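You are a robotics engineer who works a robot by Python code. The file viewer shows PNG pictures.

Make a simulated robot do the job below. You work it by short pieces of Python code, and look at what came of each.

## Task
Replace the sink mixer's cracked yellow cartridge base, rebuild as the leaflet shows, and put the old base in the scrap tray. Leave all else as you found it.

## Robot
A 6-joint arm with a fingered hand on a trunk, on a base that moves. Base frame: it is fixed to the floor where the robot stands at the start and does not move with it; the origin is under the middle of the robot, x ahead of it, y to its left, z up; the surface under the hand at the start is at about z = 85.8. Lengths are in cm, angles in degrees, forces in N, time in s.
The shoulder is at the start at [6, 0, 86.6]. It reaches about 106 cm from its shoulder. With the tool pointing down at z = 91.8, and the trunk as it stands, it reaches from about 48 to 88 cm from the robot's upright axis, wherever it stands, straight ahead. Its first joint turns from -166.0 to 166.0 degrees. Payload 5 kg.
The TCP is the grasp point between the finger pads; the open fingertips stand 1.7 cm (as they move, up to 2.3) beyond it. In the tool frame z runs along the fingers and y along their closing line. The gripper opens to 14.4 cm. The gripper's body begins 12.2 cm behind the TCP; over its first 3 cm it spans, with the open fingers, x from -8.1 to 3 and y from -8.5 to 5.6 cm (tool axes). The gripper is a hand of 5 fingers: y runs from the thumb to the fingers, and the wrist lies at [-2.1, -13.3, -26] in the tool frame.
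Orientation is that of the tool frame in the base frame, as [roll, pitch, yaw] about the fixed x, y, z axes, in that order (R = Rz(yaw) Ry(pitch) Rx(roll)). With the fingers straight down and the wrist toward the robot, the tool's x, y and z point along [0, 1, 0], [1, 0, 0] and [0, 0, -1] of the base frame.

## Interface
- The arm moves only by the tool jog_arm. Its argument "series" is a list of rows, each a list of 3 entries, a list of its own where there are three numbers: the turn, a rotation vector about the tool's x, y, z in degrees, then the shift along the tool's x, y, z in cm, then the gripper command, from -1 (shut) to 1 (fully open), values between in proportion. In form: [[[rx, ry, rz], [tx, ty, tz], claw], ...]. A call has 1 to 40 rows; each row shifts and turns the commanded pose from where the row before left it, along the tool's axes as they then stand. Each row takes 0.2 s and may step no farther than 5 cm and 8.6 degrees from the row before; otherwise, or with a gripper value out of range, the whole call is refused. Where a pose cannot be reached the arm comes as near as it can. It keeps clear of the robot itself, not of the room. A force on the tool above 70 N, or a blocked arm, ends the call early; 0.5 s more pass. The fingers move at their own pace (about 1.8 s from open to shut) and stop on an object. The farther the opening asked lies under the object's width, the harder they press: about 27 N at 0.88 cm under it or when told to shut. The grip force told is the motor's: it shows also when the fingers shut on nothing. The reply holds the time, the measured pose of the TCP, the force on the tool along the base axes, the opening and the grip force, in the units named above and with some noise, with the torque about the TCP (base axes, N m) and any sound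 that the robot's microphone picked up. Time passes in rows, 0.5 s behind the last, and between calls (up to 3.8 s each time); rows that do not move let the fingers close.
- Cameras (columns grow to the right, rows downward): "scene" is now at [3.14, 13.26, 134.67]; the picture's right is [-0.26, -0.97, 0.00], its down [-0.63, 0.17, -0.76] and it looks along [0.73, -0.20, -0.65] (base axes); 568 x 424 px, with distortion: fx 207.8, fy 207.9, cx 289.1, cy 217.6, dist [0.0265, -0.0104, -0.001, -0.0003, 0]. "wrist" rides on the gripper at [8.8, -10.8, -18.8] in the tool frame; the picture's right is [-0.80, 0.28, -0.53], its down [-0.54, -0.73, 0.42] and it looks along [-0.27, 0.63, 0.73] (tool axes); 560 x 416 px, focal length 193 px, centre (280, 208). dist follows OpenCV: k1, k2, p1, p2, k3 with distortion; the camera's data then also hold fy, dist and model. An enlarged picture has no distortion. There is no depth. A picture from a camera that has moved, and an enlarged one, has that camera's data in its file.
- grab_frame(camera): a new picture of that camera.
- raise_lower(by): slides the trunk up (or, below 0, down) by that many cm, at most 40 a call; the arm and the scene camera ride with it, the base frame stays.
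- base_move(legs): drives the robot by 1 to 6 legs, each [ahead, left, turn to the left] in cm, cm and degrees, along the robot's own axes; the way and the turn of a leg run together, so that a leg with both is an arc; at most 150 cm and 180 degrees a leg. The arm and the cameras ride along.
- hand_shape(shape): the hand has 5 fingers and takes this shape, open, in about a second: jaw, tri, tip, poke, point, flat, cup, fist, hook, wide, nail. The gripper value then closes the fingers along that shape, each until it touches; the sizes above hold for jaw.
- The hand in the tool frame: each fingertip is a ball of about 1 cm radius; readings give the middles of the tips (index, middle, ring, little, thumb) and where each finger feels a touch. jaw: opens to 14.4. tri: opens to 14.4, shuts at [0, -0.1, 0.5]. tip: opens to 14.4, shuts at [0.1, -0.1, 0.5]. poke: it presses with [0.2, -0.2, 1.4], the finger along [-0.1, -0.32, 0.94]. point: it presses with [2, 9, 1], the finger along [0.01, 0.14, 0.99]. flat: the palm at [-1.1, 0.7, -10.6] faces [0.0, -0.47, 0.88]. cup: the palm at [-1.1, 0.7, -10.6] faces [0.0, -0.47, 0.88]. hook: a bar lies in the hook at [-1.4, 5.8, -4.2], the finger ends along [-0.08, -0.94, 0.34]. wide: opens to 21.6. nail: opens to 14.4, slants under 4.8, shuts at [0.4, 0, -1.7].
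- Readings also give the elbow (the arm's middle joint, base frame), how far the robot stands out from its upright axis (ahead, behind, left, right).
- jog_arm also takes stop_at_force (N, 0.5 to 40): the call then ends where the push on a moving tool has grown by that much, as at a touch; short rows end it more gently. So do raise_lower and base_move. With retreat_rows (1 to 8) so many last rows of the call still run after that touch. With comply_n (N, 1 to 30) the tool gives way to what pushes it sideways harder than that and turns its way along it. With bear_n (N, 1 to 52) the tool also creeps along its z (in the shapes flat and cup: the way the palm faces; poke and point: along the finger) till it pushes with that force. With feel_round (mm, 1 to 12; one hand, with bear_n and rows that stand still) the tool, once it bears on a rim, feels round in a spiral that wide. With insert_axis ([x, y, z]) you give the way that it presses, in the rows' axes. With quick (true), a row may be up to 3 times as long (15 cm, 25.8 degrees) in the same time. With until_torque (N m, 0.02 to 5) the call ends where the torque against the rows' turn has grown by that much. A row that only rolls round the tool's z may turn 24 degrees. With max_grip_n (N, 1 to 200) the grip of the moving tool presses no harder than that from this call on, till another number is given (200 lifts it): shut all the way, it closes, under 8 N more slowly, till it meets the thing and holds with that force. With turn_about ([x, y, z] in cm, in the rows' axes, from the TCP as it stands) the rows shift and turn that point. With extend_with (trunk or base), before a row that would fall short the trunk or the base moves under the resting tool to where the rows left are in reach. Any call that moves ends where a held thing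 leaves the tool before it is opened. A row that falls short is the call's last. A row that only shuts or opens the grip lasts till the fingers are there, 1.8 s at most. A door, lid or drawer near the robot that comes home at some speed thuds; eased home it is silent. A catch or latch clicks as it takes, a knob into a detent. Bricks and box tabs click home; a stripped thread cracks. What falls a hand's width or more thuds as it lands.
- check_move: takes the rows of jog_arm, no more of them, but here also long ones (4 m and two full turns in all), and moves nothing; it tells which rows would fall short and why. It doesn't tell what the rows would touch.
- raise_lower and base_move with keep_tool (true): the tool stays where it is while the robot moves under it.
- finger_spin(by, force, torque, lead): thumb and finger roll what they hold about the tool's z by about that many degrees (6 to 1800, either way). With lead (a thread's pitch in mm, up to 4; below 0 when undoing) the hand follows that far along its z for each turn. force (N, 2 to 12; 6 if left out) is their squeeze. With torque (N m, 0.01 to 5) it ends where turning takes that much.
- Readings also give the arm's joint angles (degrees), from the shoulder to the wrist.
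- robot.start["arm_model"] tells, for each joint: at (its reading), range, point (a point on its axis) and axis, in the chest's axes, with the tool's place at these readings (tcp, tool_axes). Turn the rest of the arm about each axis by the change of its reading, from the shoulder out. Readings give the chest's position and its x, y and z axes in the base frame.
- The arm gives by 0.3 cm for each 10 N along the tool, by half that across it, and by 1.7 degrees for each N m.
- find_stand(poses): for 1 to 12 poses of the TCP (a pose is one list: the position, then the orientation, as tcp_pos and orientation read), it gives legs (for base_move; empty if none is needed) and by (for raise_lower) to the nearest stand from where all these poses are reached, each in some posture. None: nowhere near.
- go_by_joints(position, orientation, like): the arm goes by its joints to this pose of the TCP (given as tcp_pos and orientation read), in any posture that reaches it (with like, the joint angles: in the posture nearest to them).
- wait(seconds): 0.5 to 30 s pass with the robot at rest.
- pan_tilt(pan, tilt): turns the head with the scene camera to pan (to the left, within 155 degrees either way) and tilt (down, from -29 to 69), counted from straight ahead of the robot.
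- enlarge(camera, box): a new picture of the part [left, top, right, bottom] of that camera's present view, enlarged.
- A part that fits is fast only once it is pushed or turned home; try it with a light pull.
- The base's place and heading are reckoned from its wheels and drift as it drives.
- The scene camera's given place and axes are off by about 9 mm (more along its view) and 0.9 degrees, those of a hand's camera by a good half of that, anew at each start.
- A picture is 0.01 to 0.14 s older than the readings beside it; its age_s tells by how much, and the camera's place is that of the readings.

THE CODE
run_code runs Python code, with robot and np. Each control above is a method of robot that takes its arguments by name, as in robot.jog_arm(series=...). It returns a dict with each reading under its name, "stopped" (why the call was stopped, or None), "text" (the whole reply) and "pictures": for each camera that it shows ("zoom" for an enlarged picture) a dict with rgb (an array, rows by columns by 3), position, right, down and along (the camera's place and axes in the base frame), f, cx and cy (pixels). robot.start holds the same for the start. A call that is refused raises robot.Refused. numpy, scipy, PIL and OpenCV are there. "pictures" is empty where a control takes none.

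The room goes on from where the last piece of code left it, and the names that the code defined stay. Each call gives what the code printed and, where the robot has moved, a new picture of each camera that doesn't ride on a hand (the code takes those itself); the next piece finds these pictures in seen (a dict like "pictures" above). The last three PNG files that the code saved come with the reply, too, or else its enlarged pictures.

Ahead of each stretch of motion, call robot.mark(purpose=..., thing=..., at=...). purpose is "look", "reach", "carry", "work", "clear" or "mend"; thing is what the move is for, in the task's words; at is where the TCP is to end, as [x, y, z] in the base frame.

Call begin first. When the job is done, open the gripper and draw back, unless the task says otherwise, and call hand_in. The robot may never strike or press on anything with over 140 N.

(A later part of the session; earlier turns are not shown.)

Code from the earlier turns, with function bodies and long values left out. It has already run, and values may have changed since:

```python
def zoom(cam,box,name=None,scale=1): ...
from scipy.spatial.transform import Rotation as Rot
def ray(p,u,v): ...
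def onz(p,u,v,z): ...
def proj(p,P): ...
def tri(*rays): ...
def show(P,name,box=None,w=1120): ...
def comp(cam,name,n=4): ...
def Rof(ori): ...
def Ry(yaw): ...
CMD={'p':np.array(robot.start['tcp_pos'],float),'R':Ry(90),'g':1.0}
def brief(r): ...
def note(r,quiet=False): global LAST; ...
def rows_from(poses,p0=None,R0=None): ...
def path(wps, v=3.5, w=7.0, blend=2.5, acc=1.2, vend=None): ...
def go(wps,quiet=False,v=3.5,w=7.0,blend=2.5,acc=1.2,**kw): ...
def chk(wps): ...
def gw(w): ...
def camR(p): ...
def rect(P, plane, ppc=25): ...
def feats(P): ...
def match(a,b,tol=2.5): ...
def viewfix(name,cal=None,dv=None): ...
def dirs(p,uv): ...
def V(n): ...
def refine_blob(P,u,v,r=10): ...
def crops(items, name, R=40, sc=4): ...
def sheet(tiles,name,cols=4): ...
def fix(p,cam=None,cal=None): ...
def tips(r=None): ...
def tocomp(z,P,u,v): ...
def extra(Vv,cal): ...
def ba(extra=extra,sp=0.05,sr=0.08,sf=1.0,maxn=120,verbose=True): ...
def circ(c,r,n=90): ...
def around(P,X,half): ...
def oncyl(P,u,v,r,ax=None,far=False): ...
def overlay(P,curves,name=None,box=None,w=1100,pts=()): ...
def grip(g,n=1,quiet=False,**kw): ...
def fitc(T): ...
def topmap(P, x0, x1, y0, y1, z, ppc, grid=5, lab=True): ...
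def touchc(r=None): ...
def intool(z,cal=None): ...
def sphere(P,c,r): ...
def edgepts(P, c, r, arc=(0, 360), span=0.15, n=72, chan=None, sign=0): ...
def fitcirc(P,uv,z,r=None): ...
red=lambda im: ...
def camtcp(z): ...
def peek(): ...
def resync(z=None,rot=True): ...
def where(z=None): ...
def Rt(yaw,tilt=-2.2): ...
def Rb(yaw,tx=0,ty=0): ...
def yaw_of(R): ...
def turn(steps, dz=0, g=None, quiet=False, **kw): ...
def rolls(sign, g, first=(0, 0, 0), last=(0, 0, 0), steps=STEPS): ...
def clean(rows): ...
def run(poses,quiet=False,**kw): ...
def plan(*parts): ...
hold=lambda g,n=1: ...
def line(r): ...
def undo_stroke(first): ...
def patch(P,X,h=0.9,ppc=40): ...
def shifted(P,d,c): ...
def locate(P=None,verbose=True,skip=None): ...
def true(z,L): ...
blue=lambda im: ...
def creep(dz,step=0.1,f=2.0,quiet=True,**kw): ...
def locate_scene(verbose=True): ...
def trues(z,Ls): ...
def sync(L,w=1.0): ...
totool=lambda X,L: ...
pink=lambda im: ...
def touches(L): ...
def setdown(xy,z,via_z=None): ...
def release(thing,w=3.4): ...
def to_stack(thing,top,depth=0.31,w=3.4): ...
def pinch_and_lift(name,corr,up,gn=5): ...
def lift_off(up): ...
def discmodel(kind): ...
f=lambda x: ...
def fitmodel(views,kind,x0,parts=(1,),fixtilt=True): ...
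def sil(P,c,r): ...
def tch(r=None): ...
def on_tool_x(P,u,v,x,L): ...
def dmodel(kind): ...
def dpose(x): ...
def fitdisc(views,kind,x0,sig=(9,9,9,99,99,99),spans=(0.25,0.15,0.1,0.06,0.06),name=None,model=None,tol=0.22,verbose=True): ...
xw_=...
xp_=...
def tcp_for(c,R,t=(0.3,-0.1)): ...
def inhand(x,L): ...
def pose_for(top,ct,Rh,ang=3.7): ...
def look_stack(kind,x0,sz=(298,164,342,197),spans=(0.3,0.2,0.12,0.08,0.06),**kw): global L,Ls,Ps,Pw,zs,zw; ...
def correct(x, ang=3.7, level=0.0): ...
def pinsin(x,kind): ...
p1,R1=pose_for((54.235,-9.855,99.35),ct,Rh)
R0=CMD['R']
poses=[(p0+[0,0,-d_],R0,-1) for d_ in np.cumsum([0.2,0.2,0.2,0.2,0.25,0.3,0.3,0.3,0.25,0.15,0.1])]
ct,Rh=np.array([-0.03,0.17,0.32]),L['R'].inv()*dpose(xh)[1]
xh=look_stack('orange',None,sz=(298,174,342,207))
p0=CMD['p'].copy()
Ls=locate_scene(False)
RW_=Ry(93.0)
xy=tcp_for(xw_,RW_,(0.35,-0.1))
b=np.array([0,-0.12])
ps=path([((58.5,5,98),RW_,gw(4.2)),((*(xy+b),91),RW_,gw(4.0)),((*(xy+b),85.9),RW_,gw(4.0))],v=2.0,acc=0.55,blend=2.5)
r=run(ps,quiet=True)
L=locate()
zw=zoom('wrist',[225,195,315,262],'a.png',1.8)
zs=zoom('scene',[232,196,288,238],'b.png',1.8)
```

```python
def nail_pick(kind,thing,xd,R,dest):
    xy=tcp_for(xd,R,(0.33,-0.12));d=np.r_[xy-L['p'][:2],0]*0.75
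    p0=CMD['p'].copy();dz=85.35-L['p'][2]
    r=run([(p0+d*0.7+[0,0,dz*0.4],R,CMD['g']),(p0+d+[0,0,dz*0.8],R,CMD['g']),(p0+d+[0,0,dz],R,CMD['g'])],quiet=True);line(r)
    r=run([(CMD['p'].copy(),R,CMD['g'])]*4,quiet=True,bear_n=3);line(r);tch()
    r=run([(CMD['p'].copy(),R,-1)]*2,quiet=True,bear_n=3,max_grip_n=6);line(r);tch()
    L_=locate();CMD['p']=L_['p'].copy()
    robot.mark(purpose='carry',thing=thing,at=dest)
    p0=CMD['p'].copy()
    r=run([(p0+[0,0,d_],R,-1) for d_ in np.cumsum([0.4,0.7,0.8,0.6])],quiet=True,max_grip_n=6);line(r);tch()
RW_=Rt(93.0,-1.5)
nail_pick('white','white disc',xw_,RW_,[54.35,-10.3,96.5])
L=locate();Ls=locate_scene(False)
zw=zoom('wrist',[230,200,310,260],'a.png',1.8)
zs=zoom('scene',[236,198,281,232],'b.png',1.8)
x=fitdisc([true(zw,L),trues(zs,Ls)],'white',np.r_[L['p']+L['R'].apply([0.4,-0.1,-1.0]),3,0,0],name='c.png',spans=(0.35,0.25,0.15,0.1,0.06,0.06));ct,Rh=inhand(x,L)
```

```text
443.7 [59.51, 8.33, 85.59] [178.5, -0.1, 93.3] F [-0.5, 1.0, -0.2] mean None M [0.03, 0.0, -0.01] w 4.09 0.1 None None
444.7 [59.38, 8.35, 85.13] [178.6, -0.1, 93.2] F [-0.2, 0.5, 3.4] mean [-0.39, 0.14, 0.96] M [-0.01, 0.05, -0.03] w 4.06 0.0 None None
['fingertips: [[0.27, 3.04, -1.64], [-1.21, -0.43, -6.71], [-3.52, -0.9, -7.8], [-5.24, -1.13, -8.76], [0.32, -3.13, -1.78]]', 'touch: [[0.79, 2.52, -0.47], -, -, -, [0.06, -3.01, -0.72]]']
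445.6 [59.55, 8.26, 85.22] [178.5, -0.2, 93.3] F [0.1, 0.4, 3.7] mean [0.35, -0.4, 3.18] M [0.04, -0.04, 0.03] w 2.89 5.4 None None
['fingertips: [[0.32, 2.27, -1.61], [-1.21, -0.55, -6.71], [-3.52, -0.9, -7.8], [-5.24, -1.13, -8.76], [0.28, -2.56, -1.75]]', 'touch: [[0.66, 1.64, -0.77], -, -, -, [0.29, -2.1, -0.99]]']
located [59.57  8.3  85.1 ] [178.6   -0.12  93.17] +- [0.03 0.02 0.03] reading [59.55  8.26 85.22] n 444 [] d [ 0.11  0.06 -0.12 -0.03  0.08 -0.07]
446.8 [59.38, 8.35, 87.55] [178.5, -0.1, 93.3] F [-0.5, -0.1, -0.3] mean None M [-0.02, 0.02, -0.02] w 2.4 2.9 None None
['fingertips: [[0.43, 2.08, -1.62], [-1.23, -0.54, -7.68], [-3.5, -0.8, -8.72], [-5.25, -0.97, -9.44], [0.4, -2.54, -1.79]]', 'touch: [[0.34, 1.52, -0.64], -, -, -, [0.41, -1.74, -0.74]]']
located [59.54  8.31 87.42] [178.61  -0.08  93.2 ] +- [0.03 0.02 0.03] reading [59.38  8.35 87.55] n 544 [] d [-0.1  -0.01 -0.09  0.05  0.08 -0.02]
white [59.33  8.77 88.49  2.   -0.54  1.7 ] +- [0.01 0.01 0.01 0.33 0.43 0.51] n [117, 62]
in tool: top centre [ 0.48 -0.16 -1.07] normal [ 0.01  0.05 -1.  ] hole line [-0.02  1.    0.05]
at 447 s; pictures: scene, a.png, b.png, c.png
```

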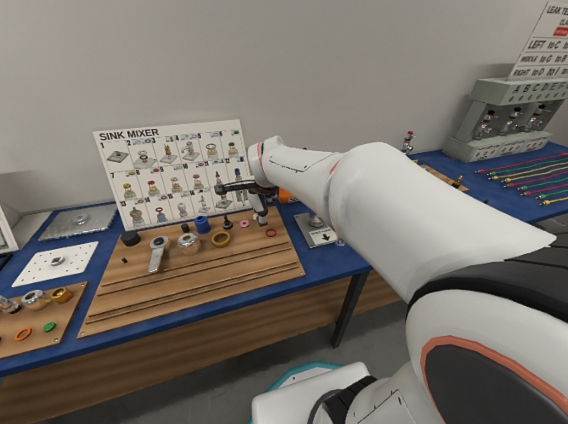

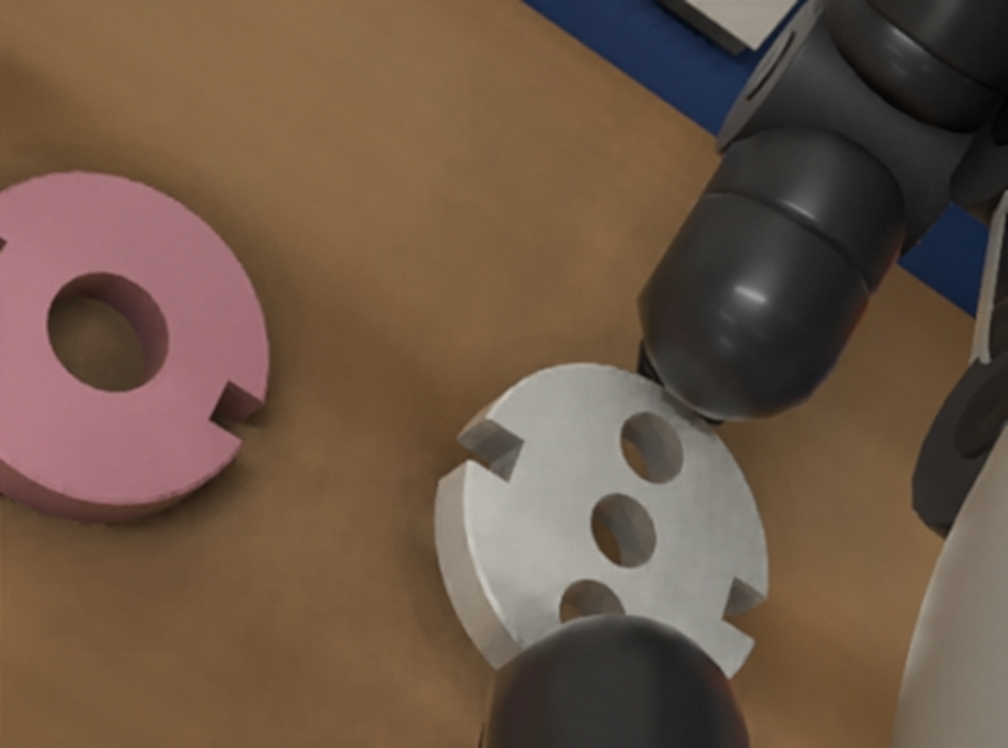

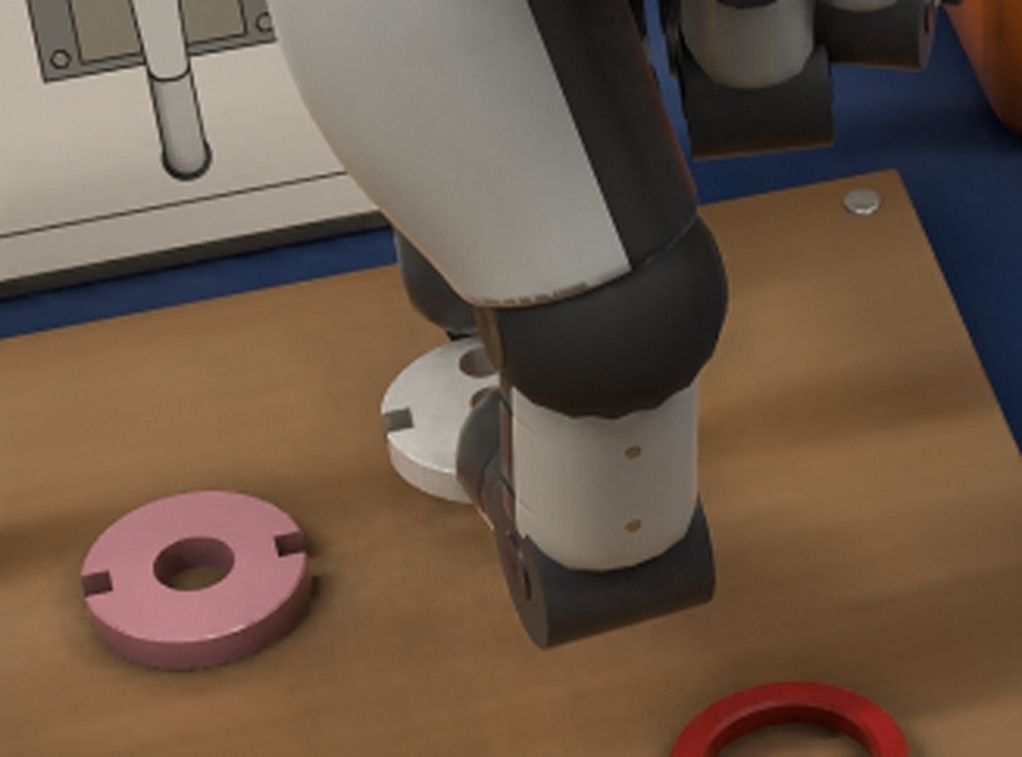

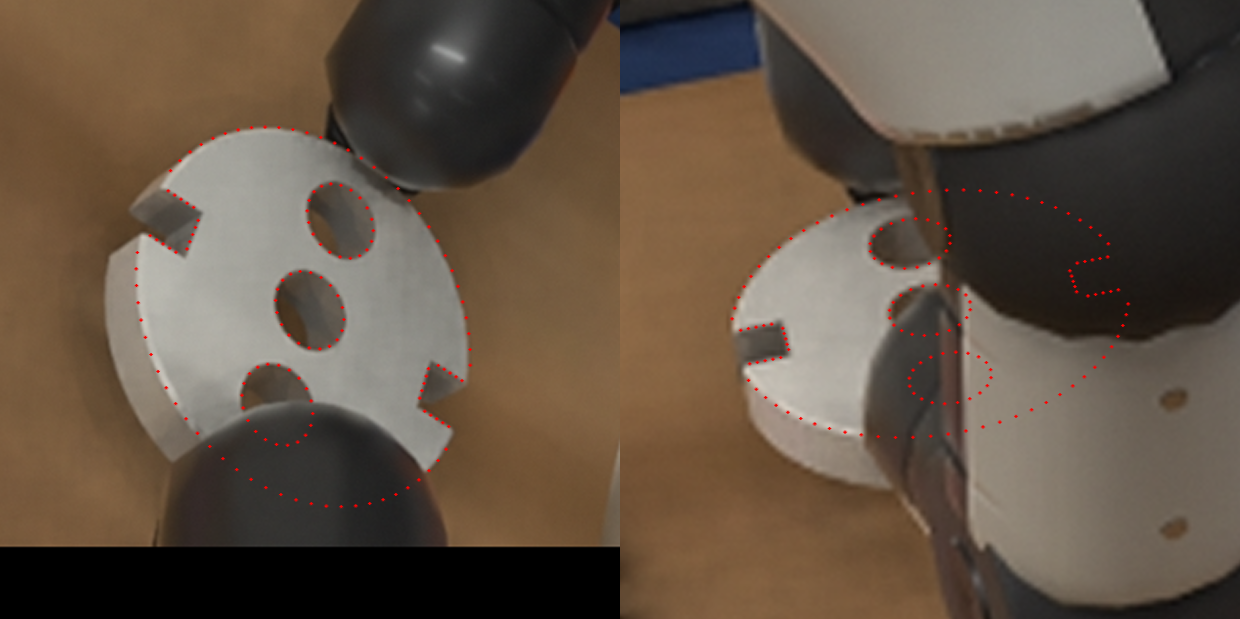

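```python
CMD['p']=L['p'].copy()
p1,R1=pose_for((54.235,-9.855,99.6),ct,Rh);print(p1,R1.as_euler('xyz',degrees=True))
b=np.array([0.0,0.12,0.05])
r=go([(CMD['p']+[0,-1,7],None,None),((55,-4,101),R1,None),(p1+b+[0,0,1.8],R1,None),(p1+b,R1,None)],quiet=True,v=2.4,acc=0.55,blend=3,max_grip_n=6);line(r);tch()
xh=look_stack('white',None);pinsin(xh,'white')
```

```text
[ 54.49 -10.3   98.54] [176.88  -0.52  94.9 ]
450.5 [54.35, -10.14, 98.79] [177.1, -0.7, 94.7] F [-0.3, 0.5, 0.1] mean None M [-0.01, 0.02, -0.01] w 2.42 2.4 None None
['fingertips: [[0.43, 2.08, -1.62], [-1.23, -0.54, -7.68], [-3.52, -0.76, -8.7], [-5.25, -0.97, -9.44], [0.32, -2.55, -1.77]]', 'touch: [[0.32, 1.4, -0.78], -, -, -, [0.39, -1.78, -0.84]]']
located [ 54.45 -10.25  98.64] [177.01  -0.69  94.73] +- [0.01 0.01 0.02] reading [ 54.35 -10.14  98.79] n 625 ['BR', 'FR', 'pBL', 'pFL', 'pFR'] d [ 0.09 -0.07 -0.01  0.   -0.03  0.1 ]
white [54.17 -9.85 99.66  4.85  0.22 -0.82] +- [0.01 0.01 0.01 0.27 0.35 0.44] n [114, 84]
in tool: top centre [ 0.43 -0.2  -1.02] normal [ 0.01  0.04 -1.  ] hole line [0.   1.   0.04]
L tip [ 0.09  1.46 -0.98] axis at top [0.11 1.46] at bottom [0.1  1.46]
R tip [ 0.04 -1.46 -0.98] axis at top [ 0.05 -1.46] at bottom [ 0.04 -1.46]
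at 451 s; pictures: scene, a.png, b.png, c.png
```

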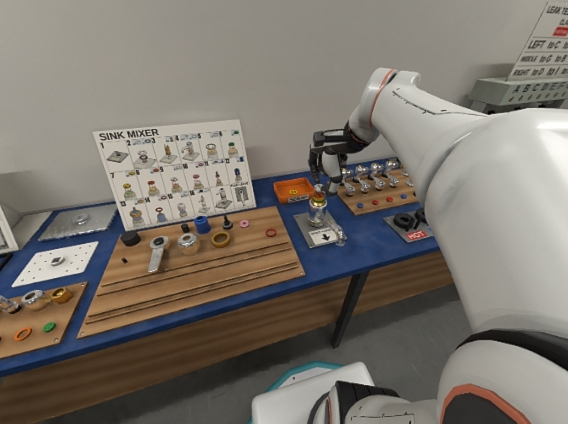

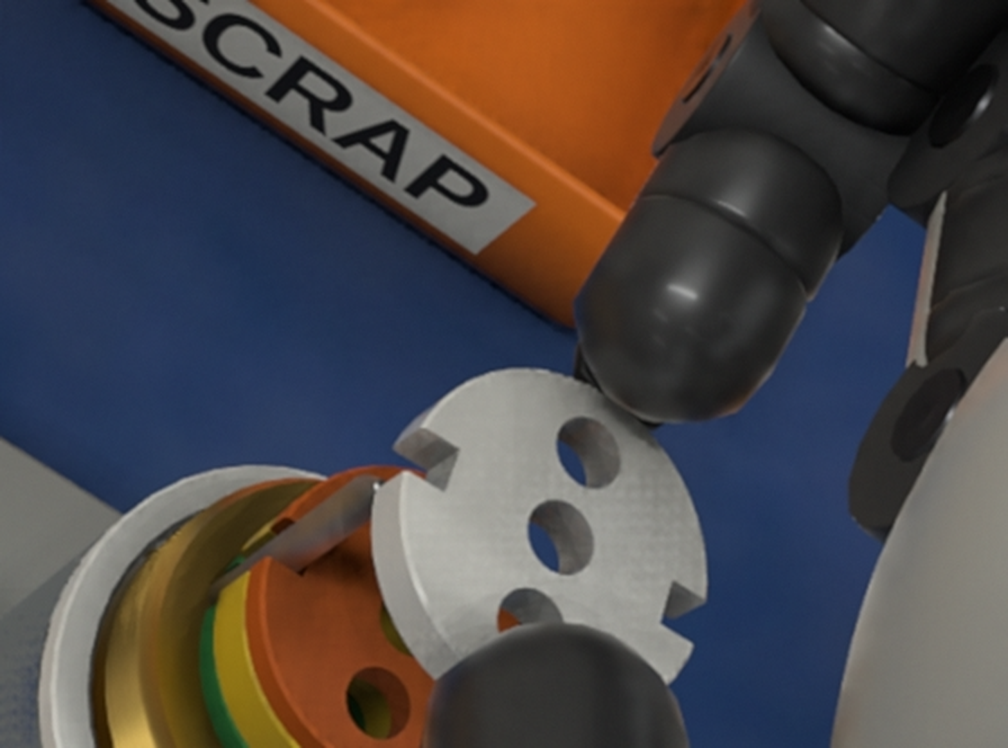

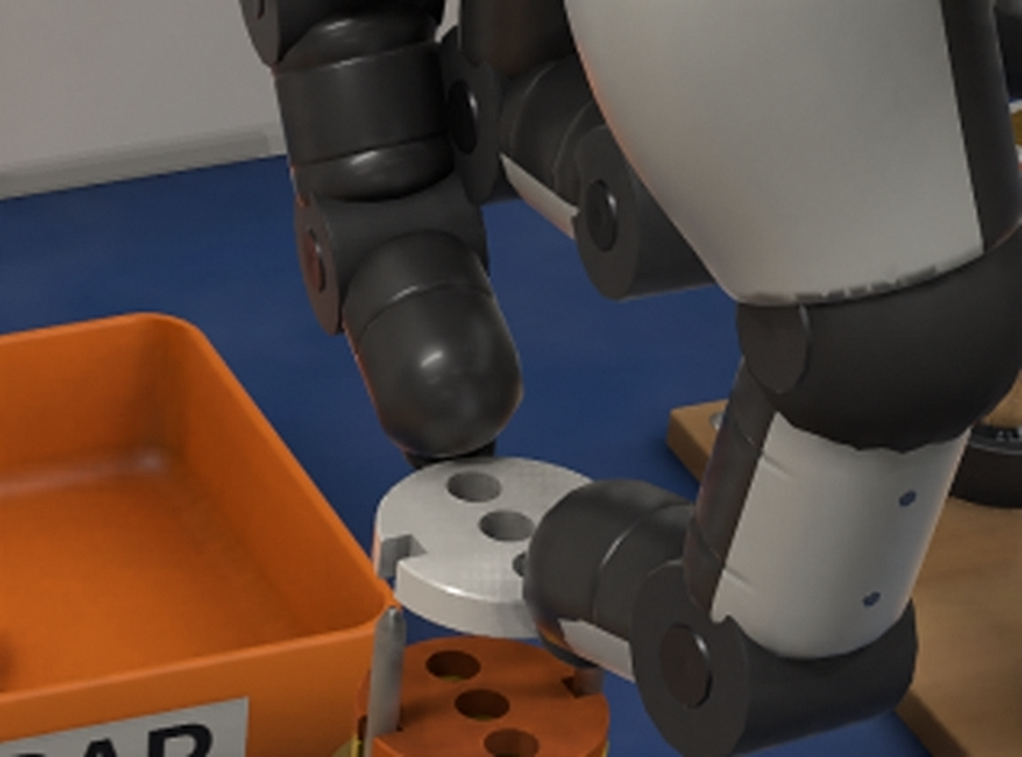

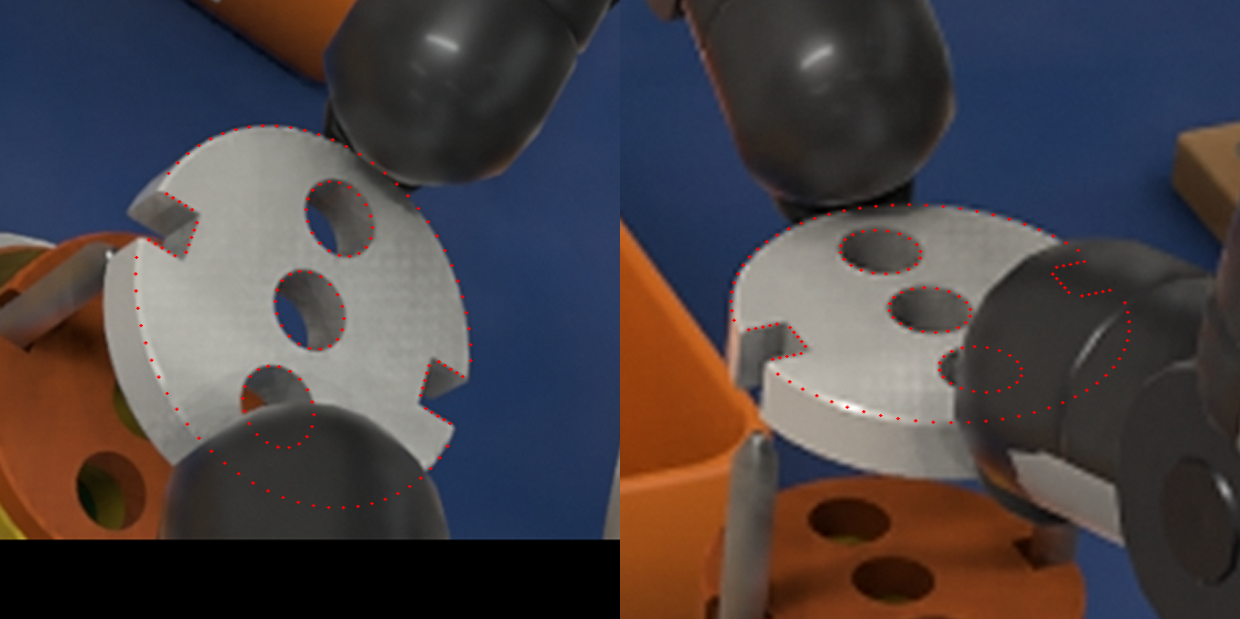

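```python
ct,Rh=inhand(xh,L)
p0,R0=correct(xh,ang=3.4,level=0.5);print(p0-CMD['p'])
r=run([(p0+[0,0,-0.18],R0,-1),(p0+[0,0,-0.36],R0,-1)],quiet=True,max_grip_n=6);line(r)
xh=look_stack('white',None);pinsin(xh,'white')
```

```text
in tool: top centre [ 0.43 -0.2  -1.02] normal [ 0.01  0.04 -1.  ] hole line [0.   1.   0.04]
[ 0.05 -0.01 -0.  ]
451.2 [54.44, -10.15, 98.35] [177.0, -0.7, 93.4] F [-0.2, 0.2, -0.3] mean None M [0.01, 0.04, 0.0] w 2.42 2.6 None None
located [ 54.6  -10.3   98.29] [177.05  -0.69  93.36] +- [0.01 0.01 0.02] reading [ 54.44 -10.15  98.35] n 515 ['BR', 'FR', 'pBL', 'pFL', 'pFR'] d [ 0.07 -0.1   0.03  0.02 -0.04 -0.02]
white [54.33 -9.89 99.31  3.52  0.22 -0.84] +- [0.01 0.01 0.01 0.27 0.35 0.46] n [113, 85]
in tool: top centre [ 0.43 -0.19 -1.02] normal [ 0.01  0.04 -1.  ] hole line [0.   1.   0.04]
L tip [-0.1   1.51 -0.63] axis at top [-0.09  1.51] at bottom [-0.1   1.51]
R tip [-0.09 -1.41 -0.63] axis at top [-0.08 -1.41] at bottom [-0.09 -1.41]
at 451 s; pictures: scene, a.png, b.png, c.png
```

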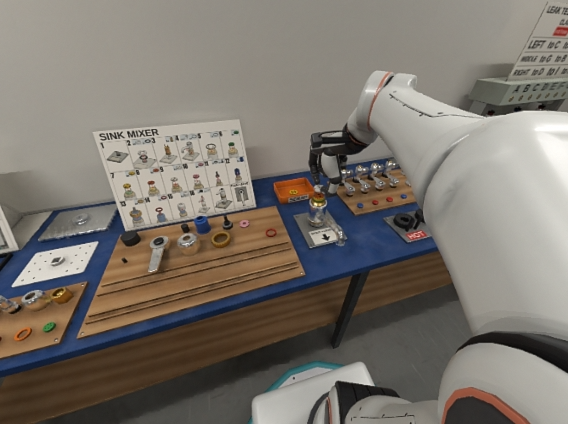

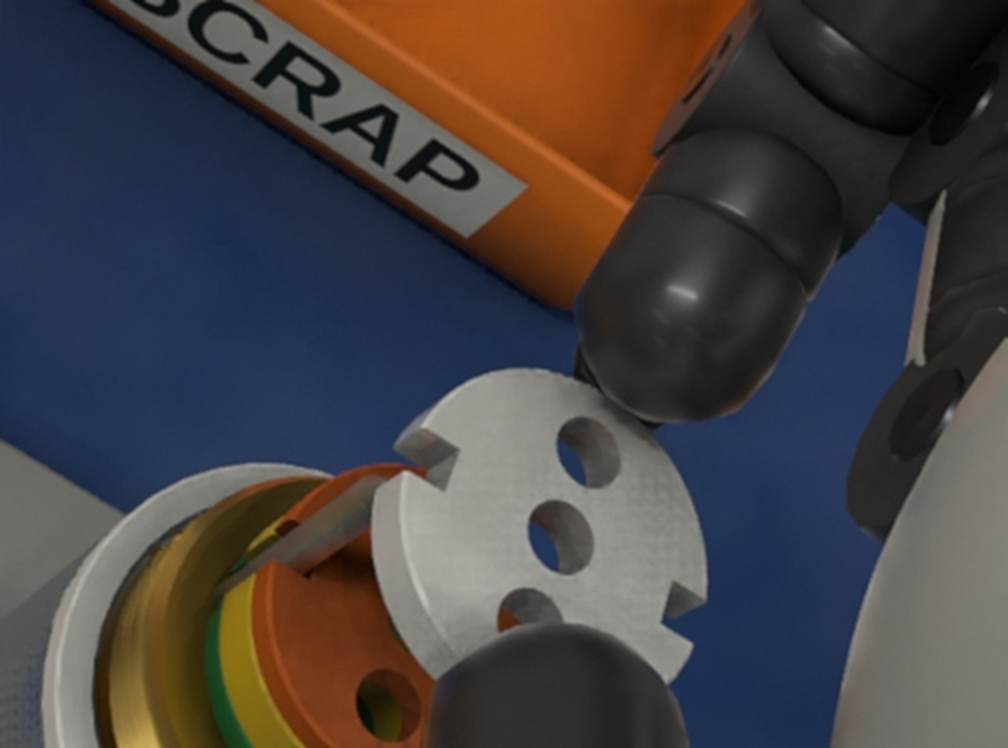

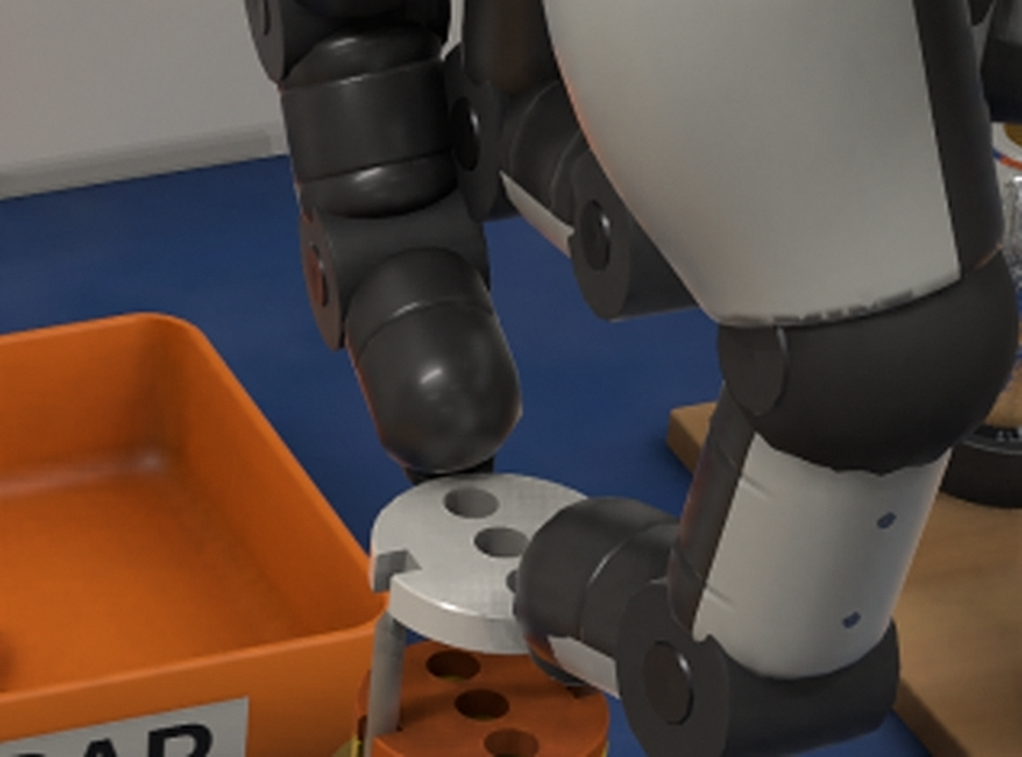

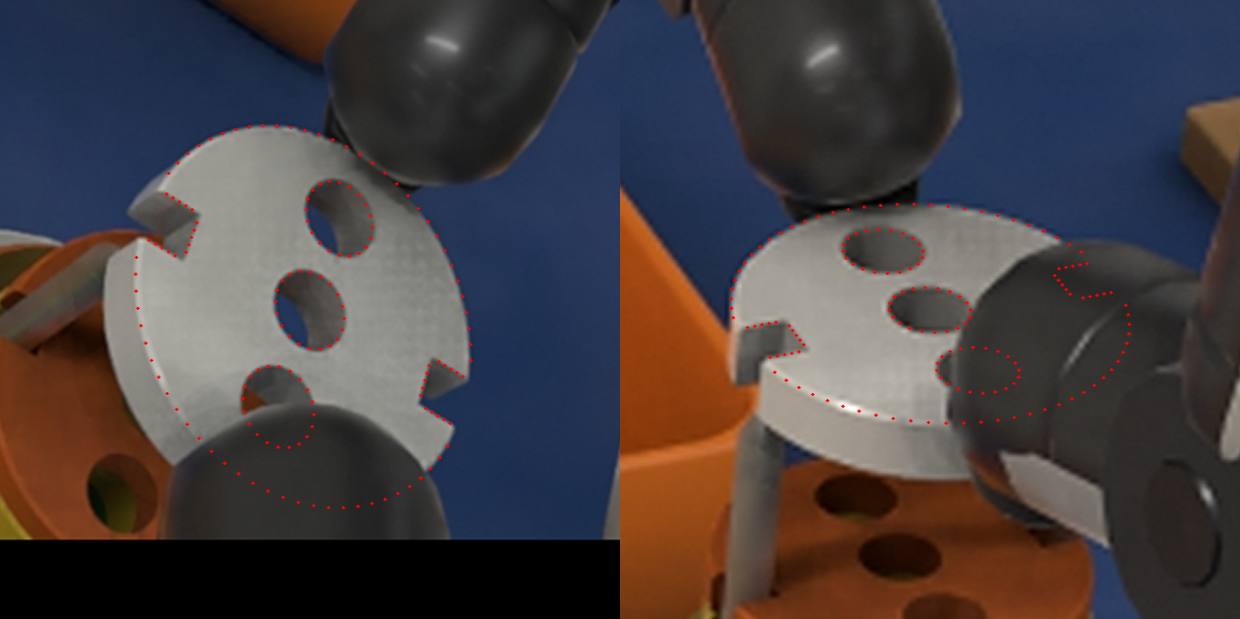

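```python
p0=CMD['p']+[-0.07,0.03,0];R0=CMD['R']
r=run([(p0+[0,0,-0.08],R0,-1),(p0+[0,0,-0.35],R0,-1),(p0+[0,0,-0.6],R0,-1)],quiet=True,max_grip_n=6);line(r)
xh=look_stack('white',None,sz=(298,170,342,203));pinsin(xh,'white')
```

```text
452.3 [54.45, -10.25, 97.59] [177.0, -0.6, 93.4] F [-0.2, -0.3, -0.1] mean None M [0.0, -0.01, -0.01] w 2.42 3.3 None None
located [ 54.51 -10.31  97.66] [177.13  -0.7   93.4 ] +- [0.01 0.01 0.02] reading [ 54.45 -10.25  97.59] n 500 ['BR', 'FR', 'pBL', 'pFL', 'pFR'] d [ 0.04 -0.1  -0.04 -0.05  0.    0.  ]
white [54.26 -9.88 98.63  2.7  -0.05 -1.45] +- [0.01 0.01 0.01 0.29 0.38 0.47] n [114, 86]
in tool: top centre [ 0.46 -0.18 -0.98] normal [ 0.01  0.02 -1.  ] hole line [-0.01  1.    0.02]
L tip [-0.04  1.5   0.05] axis at top [-0.04  1.5 ] at bottom [-0.06  1.5 ]
R tip [ 0.01 -1.43  0.04] axis at top [ 0.01 -1.43] at bottom [-0.   -1.42]
at 452 s; pictures: scene, a.png, b.png, c.png
```

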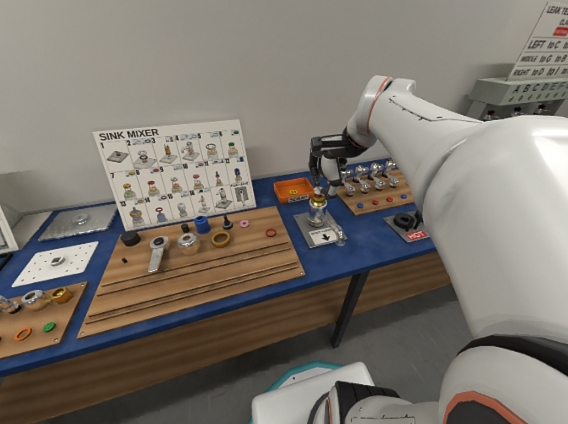

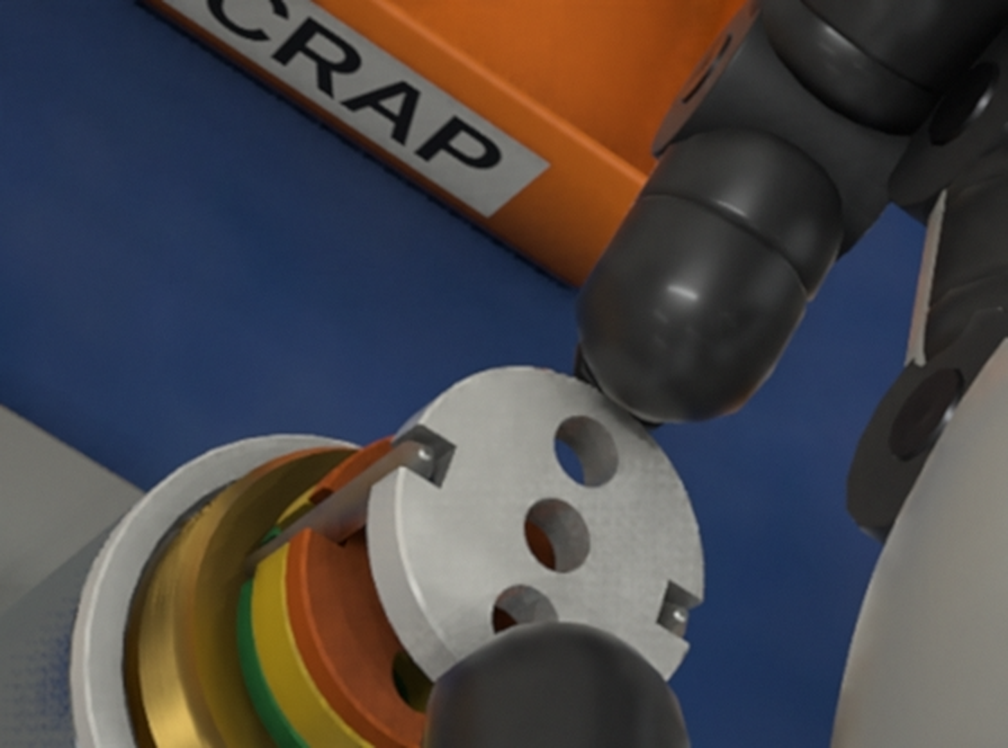

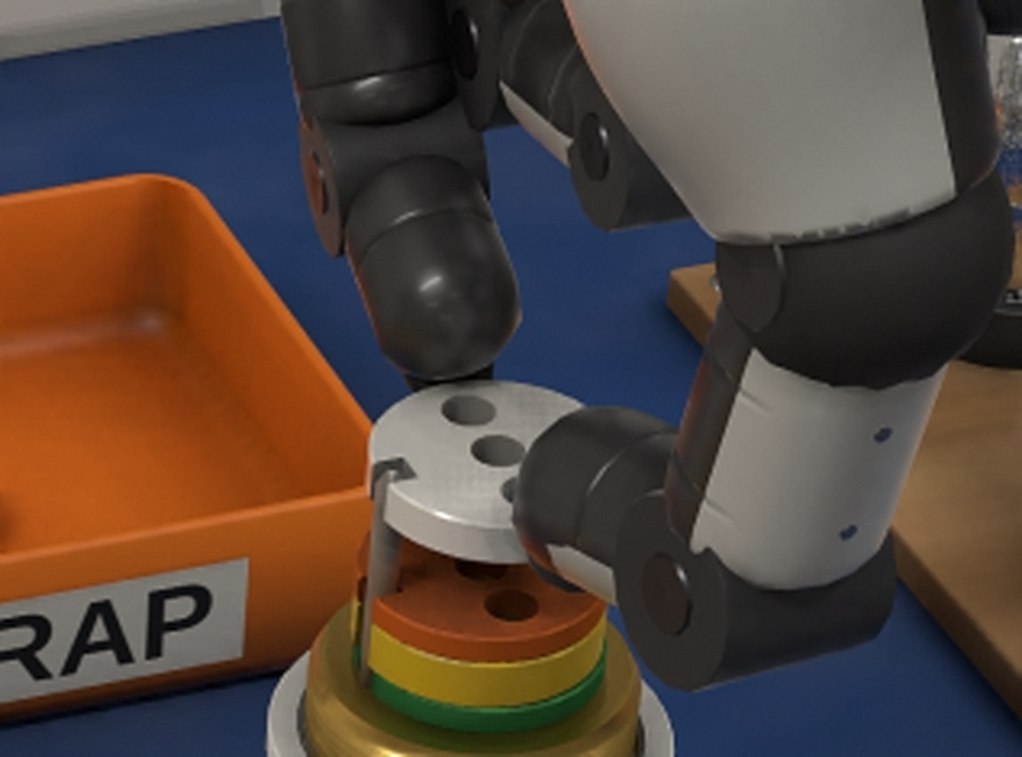

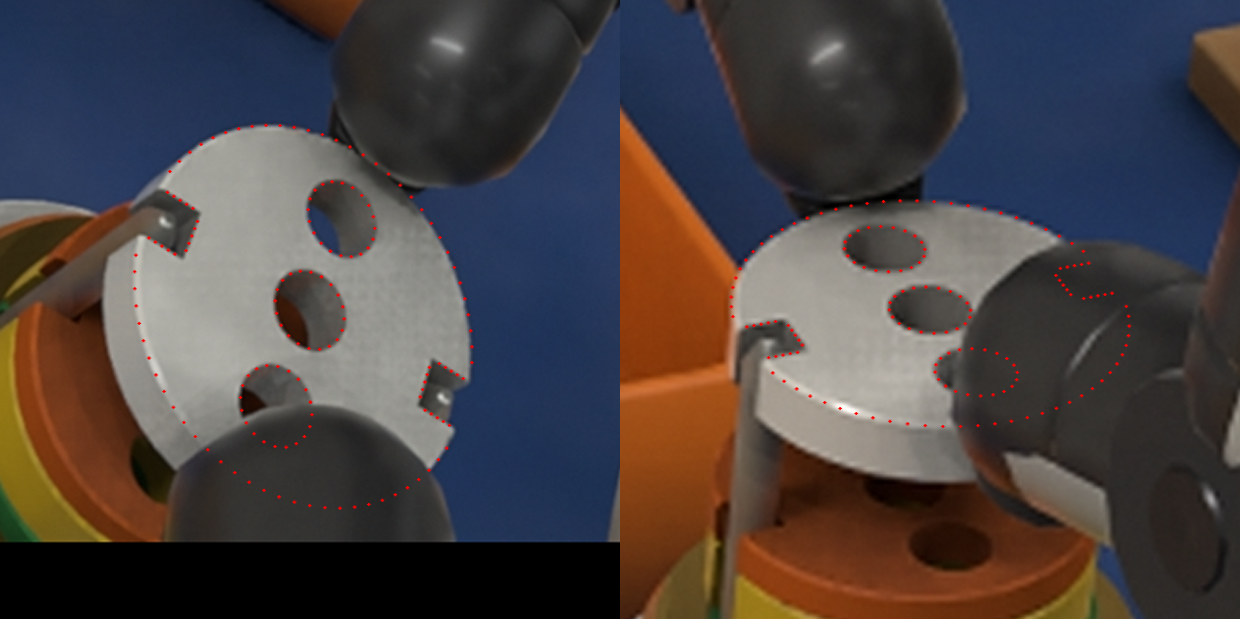

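```python
p0=CMD['p']+[-0.01,0.025,0];R0=Rot.from_euler('z',0.6,degrees=True)*CMD['R']
r=run([(p0+[0,0,-d_],R0,-1) for d_ in (0.3,0.65,0.95,1.1)],quiet=True,max_grip_n=6);line(r)
zs1_=zoom('scene',[298,174,342,207],'c.png',1.2)
if abs(r['ft_force'][2])<4:
    robot.mark(purpose='clear',thing='white disc',at=[54.6,-8.5,100])
    r=grip(gw(3.8),1,quiet=True);line(r)
L=locate();Ls=locate_scene(False)
zw=zoom('wrist',[235,200,315,260],'a.png',1.8);zs=zoom('scene',[298,174,342,207],'b.png',1.8)
x=fitdisc([true(zw,L),trues(zs,Ls)],'white',[54.24,-9.85,97.44,3.5,0,0])
```

```text
453.4 [54.35, -10.22, 96.53] [177.1, -0.7, 93.9] F [0.3, -0.6, 0.7] mean None M [-0.02, 0.01, 0.03] w 2.45 3.4 None None
454.7 [54.36, -10.22, 96.57] [177.0, -0.5, 93.9] F [-0.2, -0.4, 0.7] mean [0.02, -0.2, 0.31] M [-0.02, -0.01, 0.05] w 3.73 0.2 None None
located [ 54.46 -10.24  96.57] [177.09  -0.69  93.9 ] +- [0.01 0.01 0.02] reading [ 54.36 -10.22  96.57] n 464 ['BR', 'FR', 'pBL', 'pFL', 'pFR'] d [ 0.17 -0.11  0.04 -0.07  0.02 -0.03]
white [54.19 -9.81 97.47  2.55 -0.02 -0.11] +- [0.01 0.01 0.01 0.31 0.39 0.33] n [130, 102]
at 455 s; pictures: scene, c.png, a.png, b.png
```

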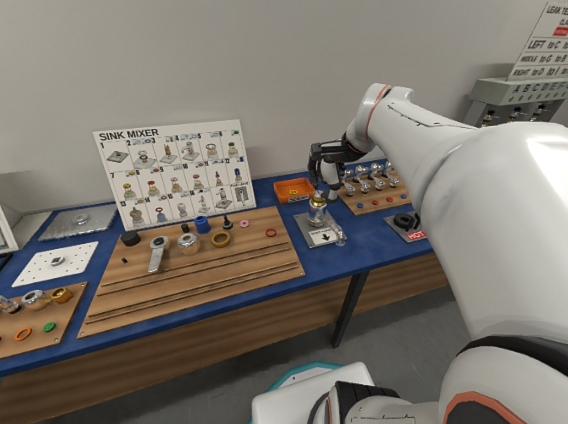

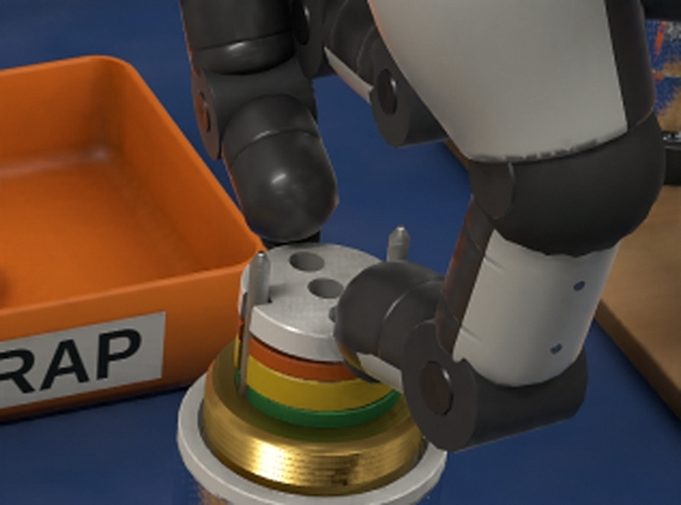

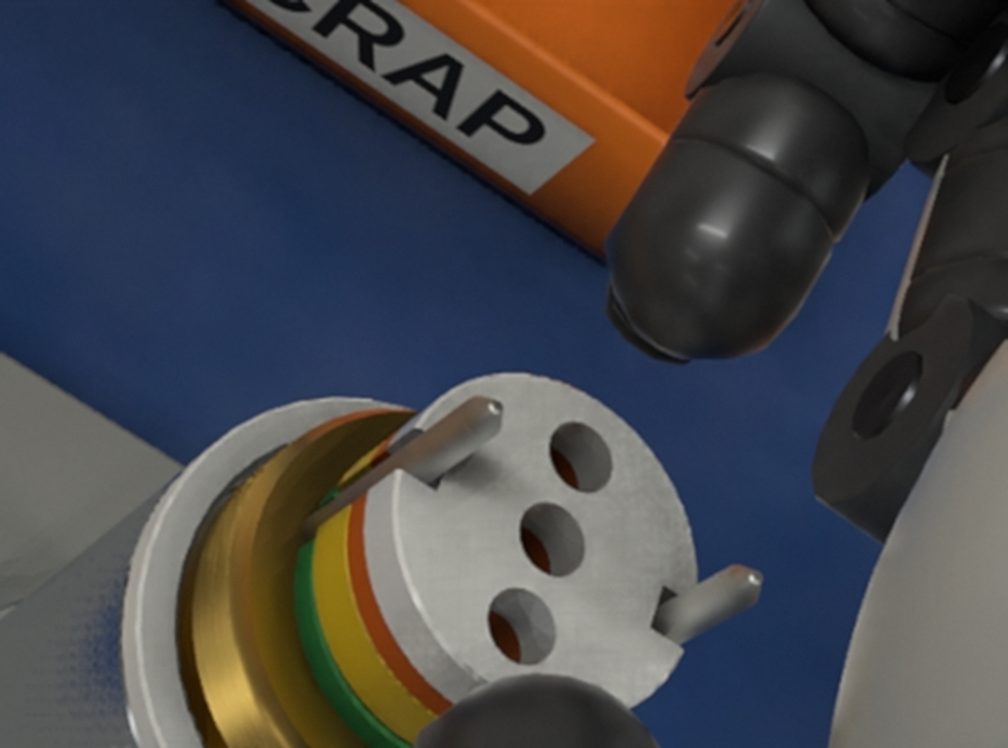

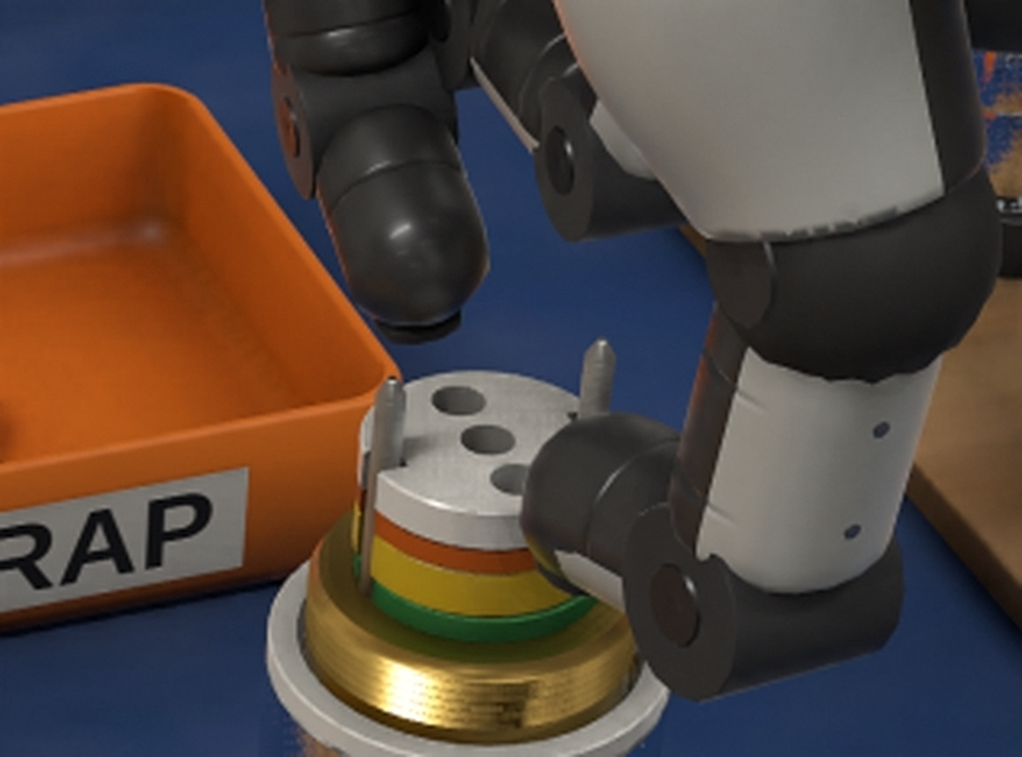

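```python
CMD['p']=L['p'].copy();p0=CMD['p'].copy()
RP_=Rt(92.6,-1.5);xy=tcp_for(xp_,RP_,(0.35,-0.12));print(xy)
robot.mark(purpose='reach',thing='pink disc',at=[*xy,85.15])
b=np.array([-0.03,-0.15])
ps=path([((p0[0],p0[1],100.8),None,gw(4.0)),((58,6,98.5),RP_,None),((*(xy+b),92),RP_,None),((*(xy+b),85.9),RP_,None)],v=2.4,acc=0.55,blend=2.2)
r=run(ps,quiet=True);line(r);tch()
L=locate()
zw=zoom('wrist',[225,195,315,262],'a.png',1.8)
zs=zoom('scene',[216,200,272,242],'b.png',1.8)
x=fitdisc([true(zw,L)],'pink',xp_,sig=(9,9,.001,99,.01,.01))
```

```text
[59.44 13.11]
459.0 [59.37, 13.23, 85.99] [178.5, 0.1, 92.6] F [-1.0, 0.3, 0.9] mean None M [-0.03, 0.01, -0.01] w 3.86 0.1 None None
['fingertips: [[0.22, 2.97, -1.55], [-1.19, -0.51, -6.71], [-3.57, -1.01, -7.86], [-5.24, -1.25, -8.78], [0.14, -3.06, -1.82]]']
located [59.45 13.14 85.91] [178.55  -0.03  92.41] +- [0.03 0.02 0.03] reading [59.37 13.23 85.99] n 732 [] d [ 0.04  0.19 -0.03 -0.    0.09  0.03]
pink [59.26 13.44 86.42  2.51 -0.    0.  ] +- [0.   0.   0.   0.2  0.01 0.01] n [113]
at 459 s; pictures: scene, a.png, b.png
```

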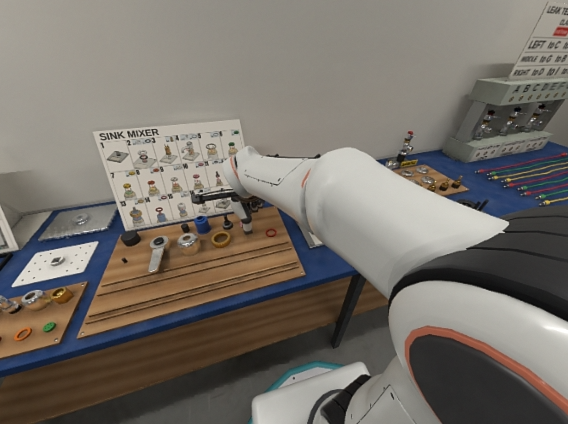

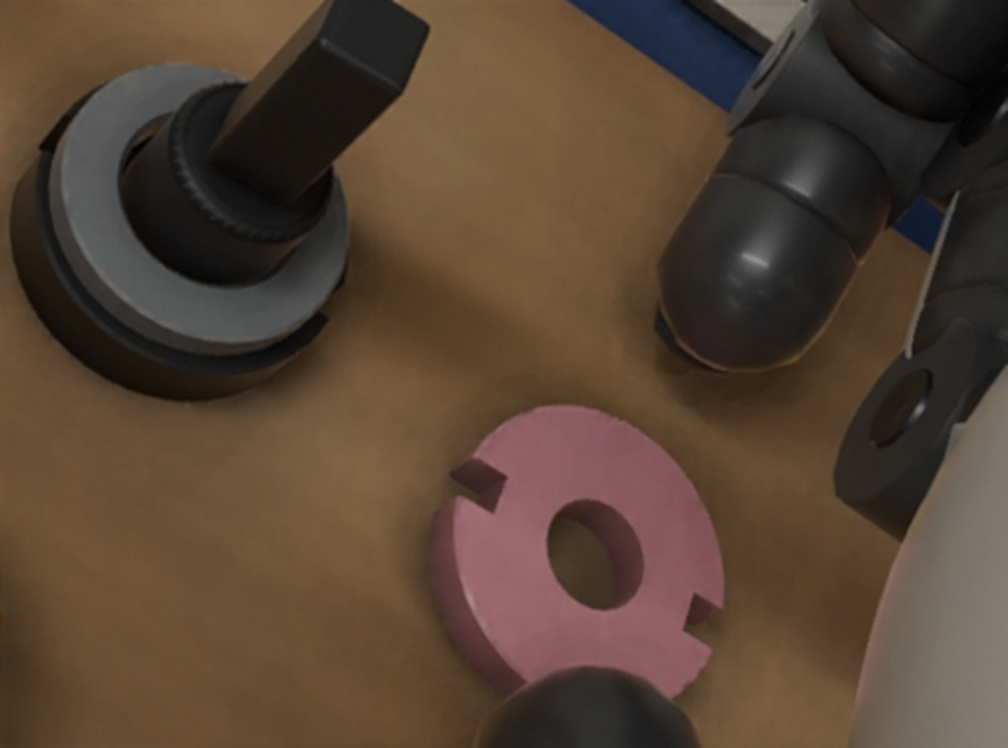

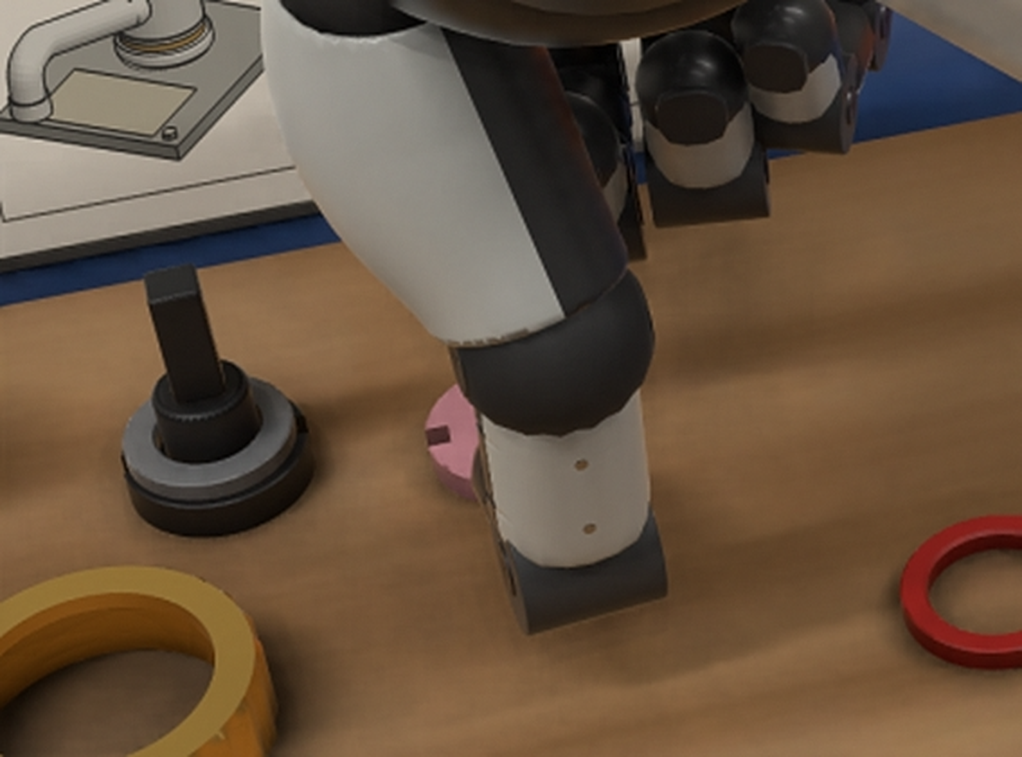

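```python
Ls=locate_scene(False)
STEMV=[true(zoom('wrist',[215,185,275,235]),L),trues(zoom('scene',[216,210,244,234]),Ls)]
nail_pick('pink','pink disc',x,RP_,[54.45,-10.3,97.1])
L=locate();Ls=locate_scene(False)
zw=zoom('wrist',[230,200,310,260],'a.png',1.8)
zs=zoom('scene',[221,200,266,234],'b.png',1.8)
x=fitdisc([true(zw,L),trues(zs,Ls)],'pink',np.r_[L['p']+L['R'].apply([0.45,-0.15,-1.0]),3,0,0],name='c.png',spans=(0.35,0.25,0.15,0.1,0.06,0.06));ct,Rh=inhand(x,L)
```

```text
459.8 [59.31, 13.15, 85.49] [178.5, 0.1, 92.6] F [-0.4, -1.1, 1.2] mean None M [0.02, 0.02, -0.02] w 3.86 0.0 None None
460.8 [59.31, 13.14, 85.23] [178.4, 0.0, 92.6] F [-0.3, 0.4, 2.5] mean [-0.21, 0.24, 1.21] M [0.02, 0.0, 0.02] w 3.94 0.1 None None
['fingertips: [[0.22, 2.97, -1.55], [-1.19, -0.51, -6.71], [-3.57, -1.01, -7.86], [-5.24, -1.25, -8.78], [0.33, -3.1, -1.76]]', 'touch: [[0.75, 2.56, -0.54], -, -, -, [0.16, -3.19, -0.68]]']
461.7 [59.4, 13.07, 85.19] [178.2, -0.1, 92.6] F [0.8, 0.6, 2.4] mean [0.35, 0.09, 2.76] M [0.02, -0.01, 0.0] w 2.83 5.0 None None
['fingertips: [[0.24, 2.3, -1.62], [-1.19, -0.51, -6.71], [-3.57, -1.01, -7.86], [-5.24, -1.25, -8.78], [0.15, -2.63, -1.77]]', 'touch: [[0.74, 1.71, -0.82], -, -, -, [0.35, -1.93, -1.07]]']
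located [59.49 13.1  85.1 ] [178.33  -0.11  92.37] +- [0.03 0.02 0.03] reading [59.4  13.07 85.19] n 610 [] d [-0.06  0.   -0.14  0.    0.08  0.  ]
462.9 [59.36, 13.07, 87.6] [178.4, 0.0, 92.5] F [-0.1, -0.2, 0.3] mean None M [0.04, 0.01, 0.01] w 2.35 3.2 None None
['fingertips: [[0.21, 2.26, -1.5], [-1.21, -0.56, -7.61], [-3.61, -0.74, -8.79], [-5.2, -1.01, -9.52], [0.33, -2.45, -1.79]]', 'touch: [[0.45, 1.65, -0.65], -, -, -, [0.35, -1.69, -0.71]]']
located [59.44 13.08 87.55] [178.5   -0.08  92.43] +- [0.03 0.02 0.03] reading [59.36 13.07 87.6 ] n 826 [] d [ 0.08 -0.02  0.02 -0.    0.02 -0.04]
pink [59.32 13.56 88.54  1.96 -0.06  2.05] +- [0.01 0.01 0.01 0.39 0.45 0.62] n [101, 40]
in tool: top centre [ 0.49 -0.08 -0.99] normal [ 0.    0.06 -1.  ] hole line [-0.01  1.    0.06]
at 463 s; pictures: scene, a.png, b.png, c.png
```

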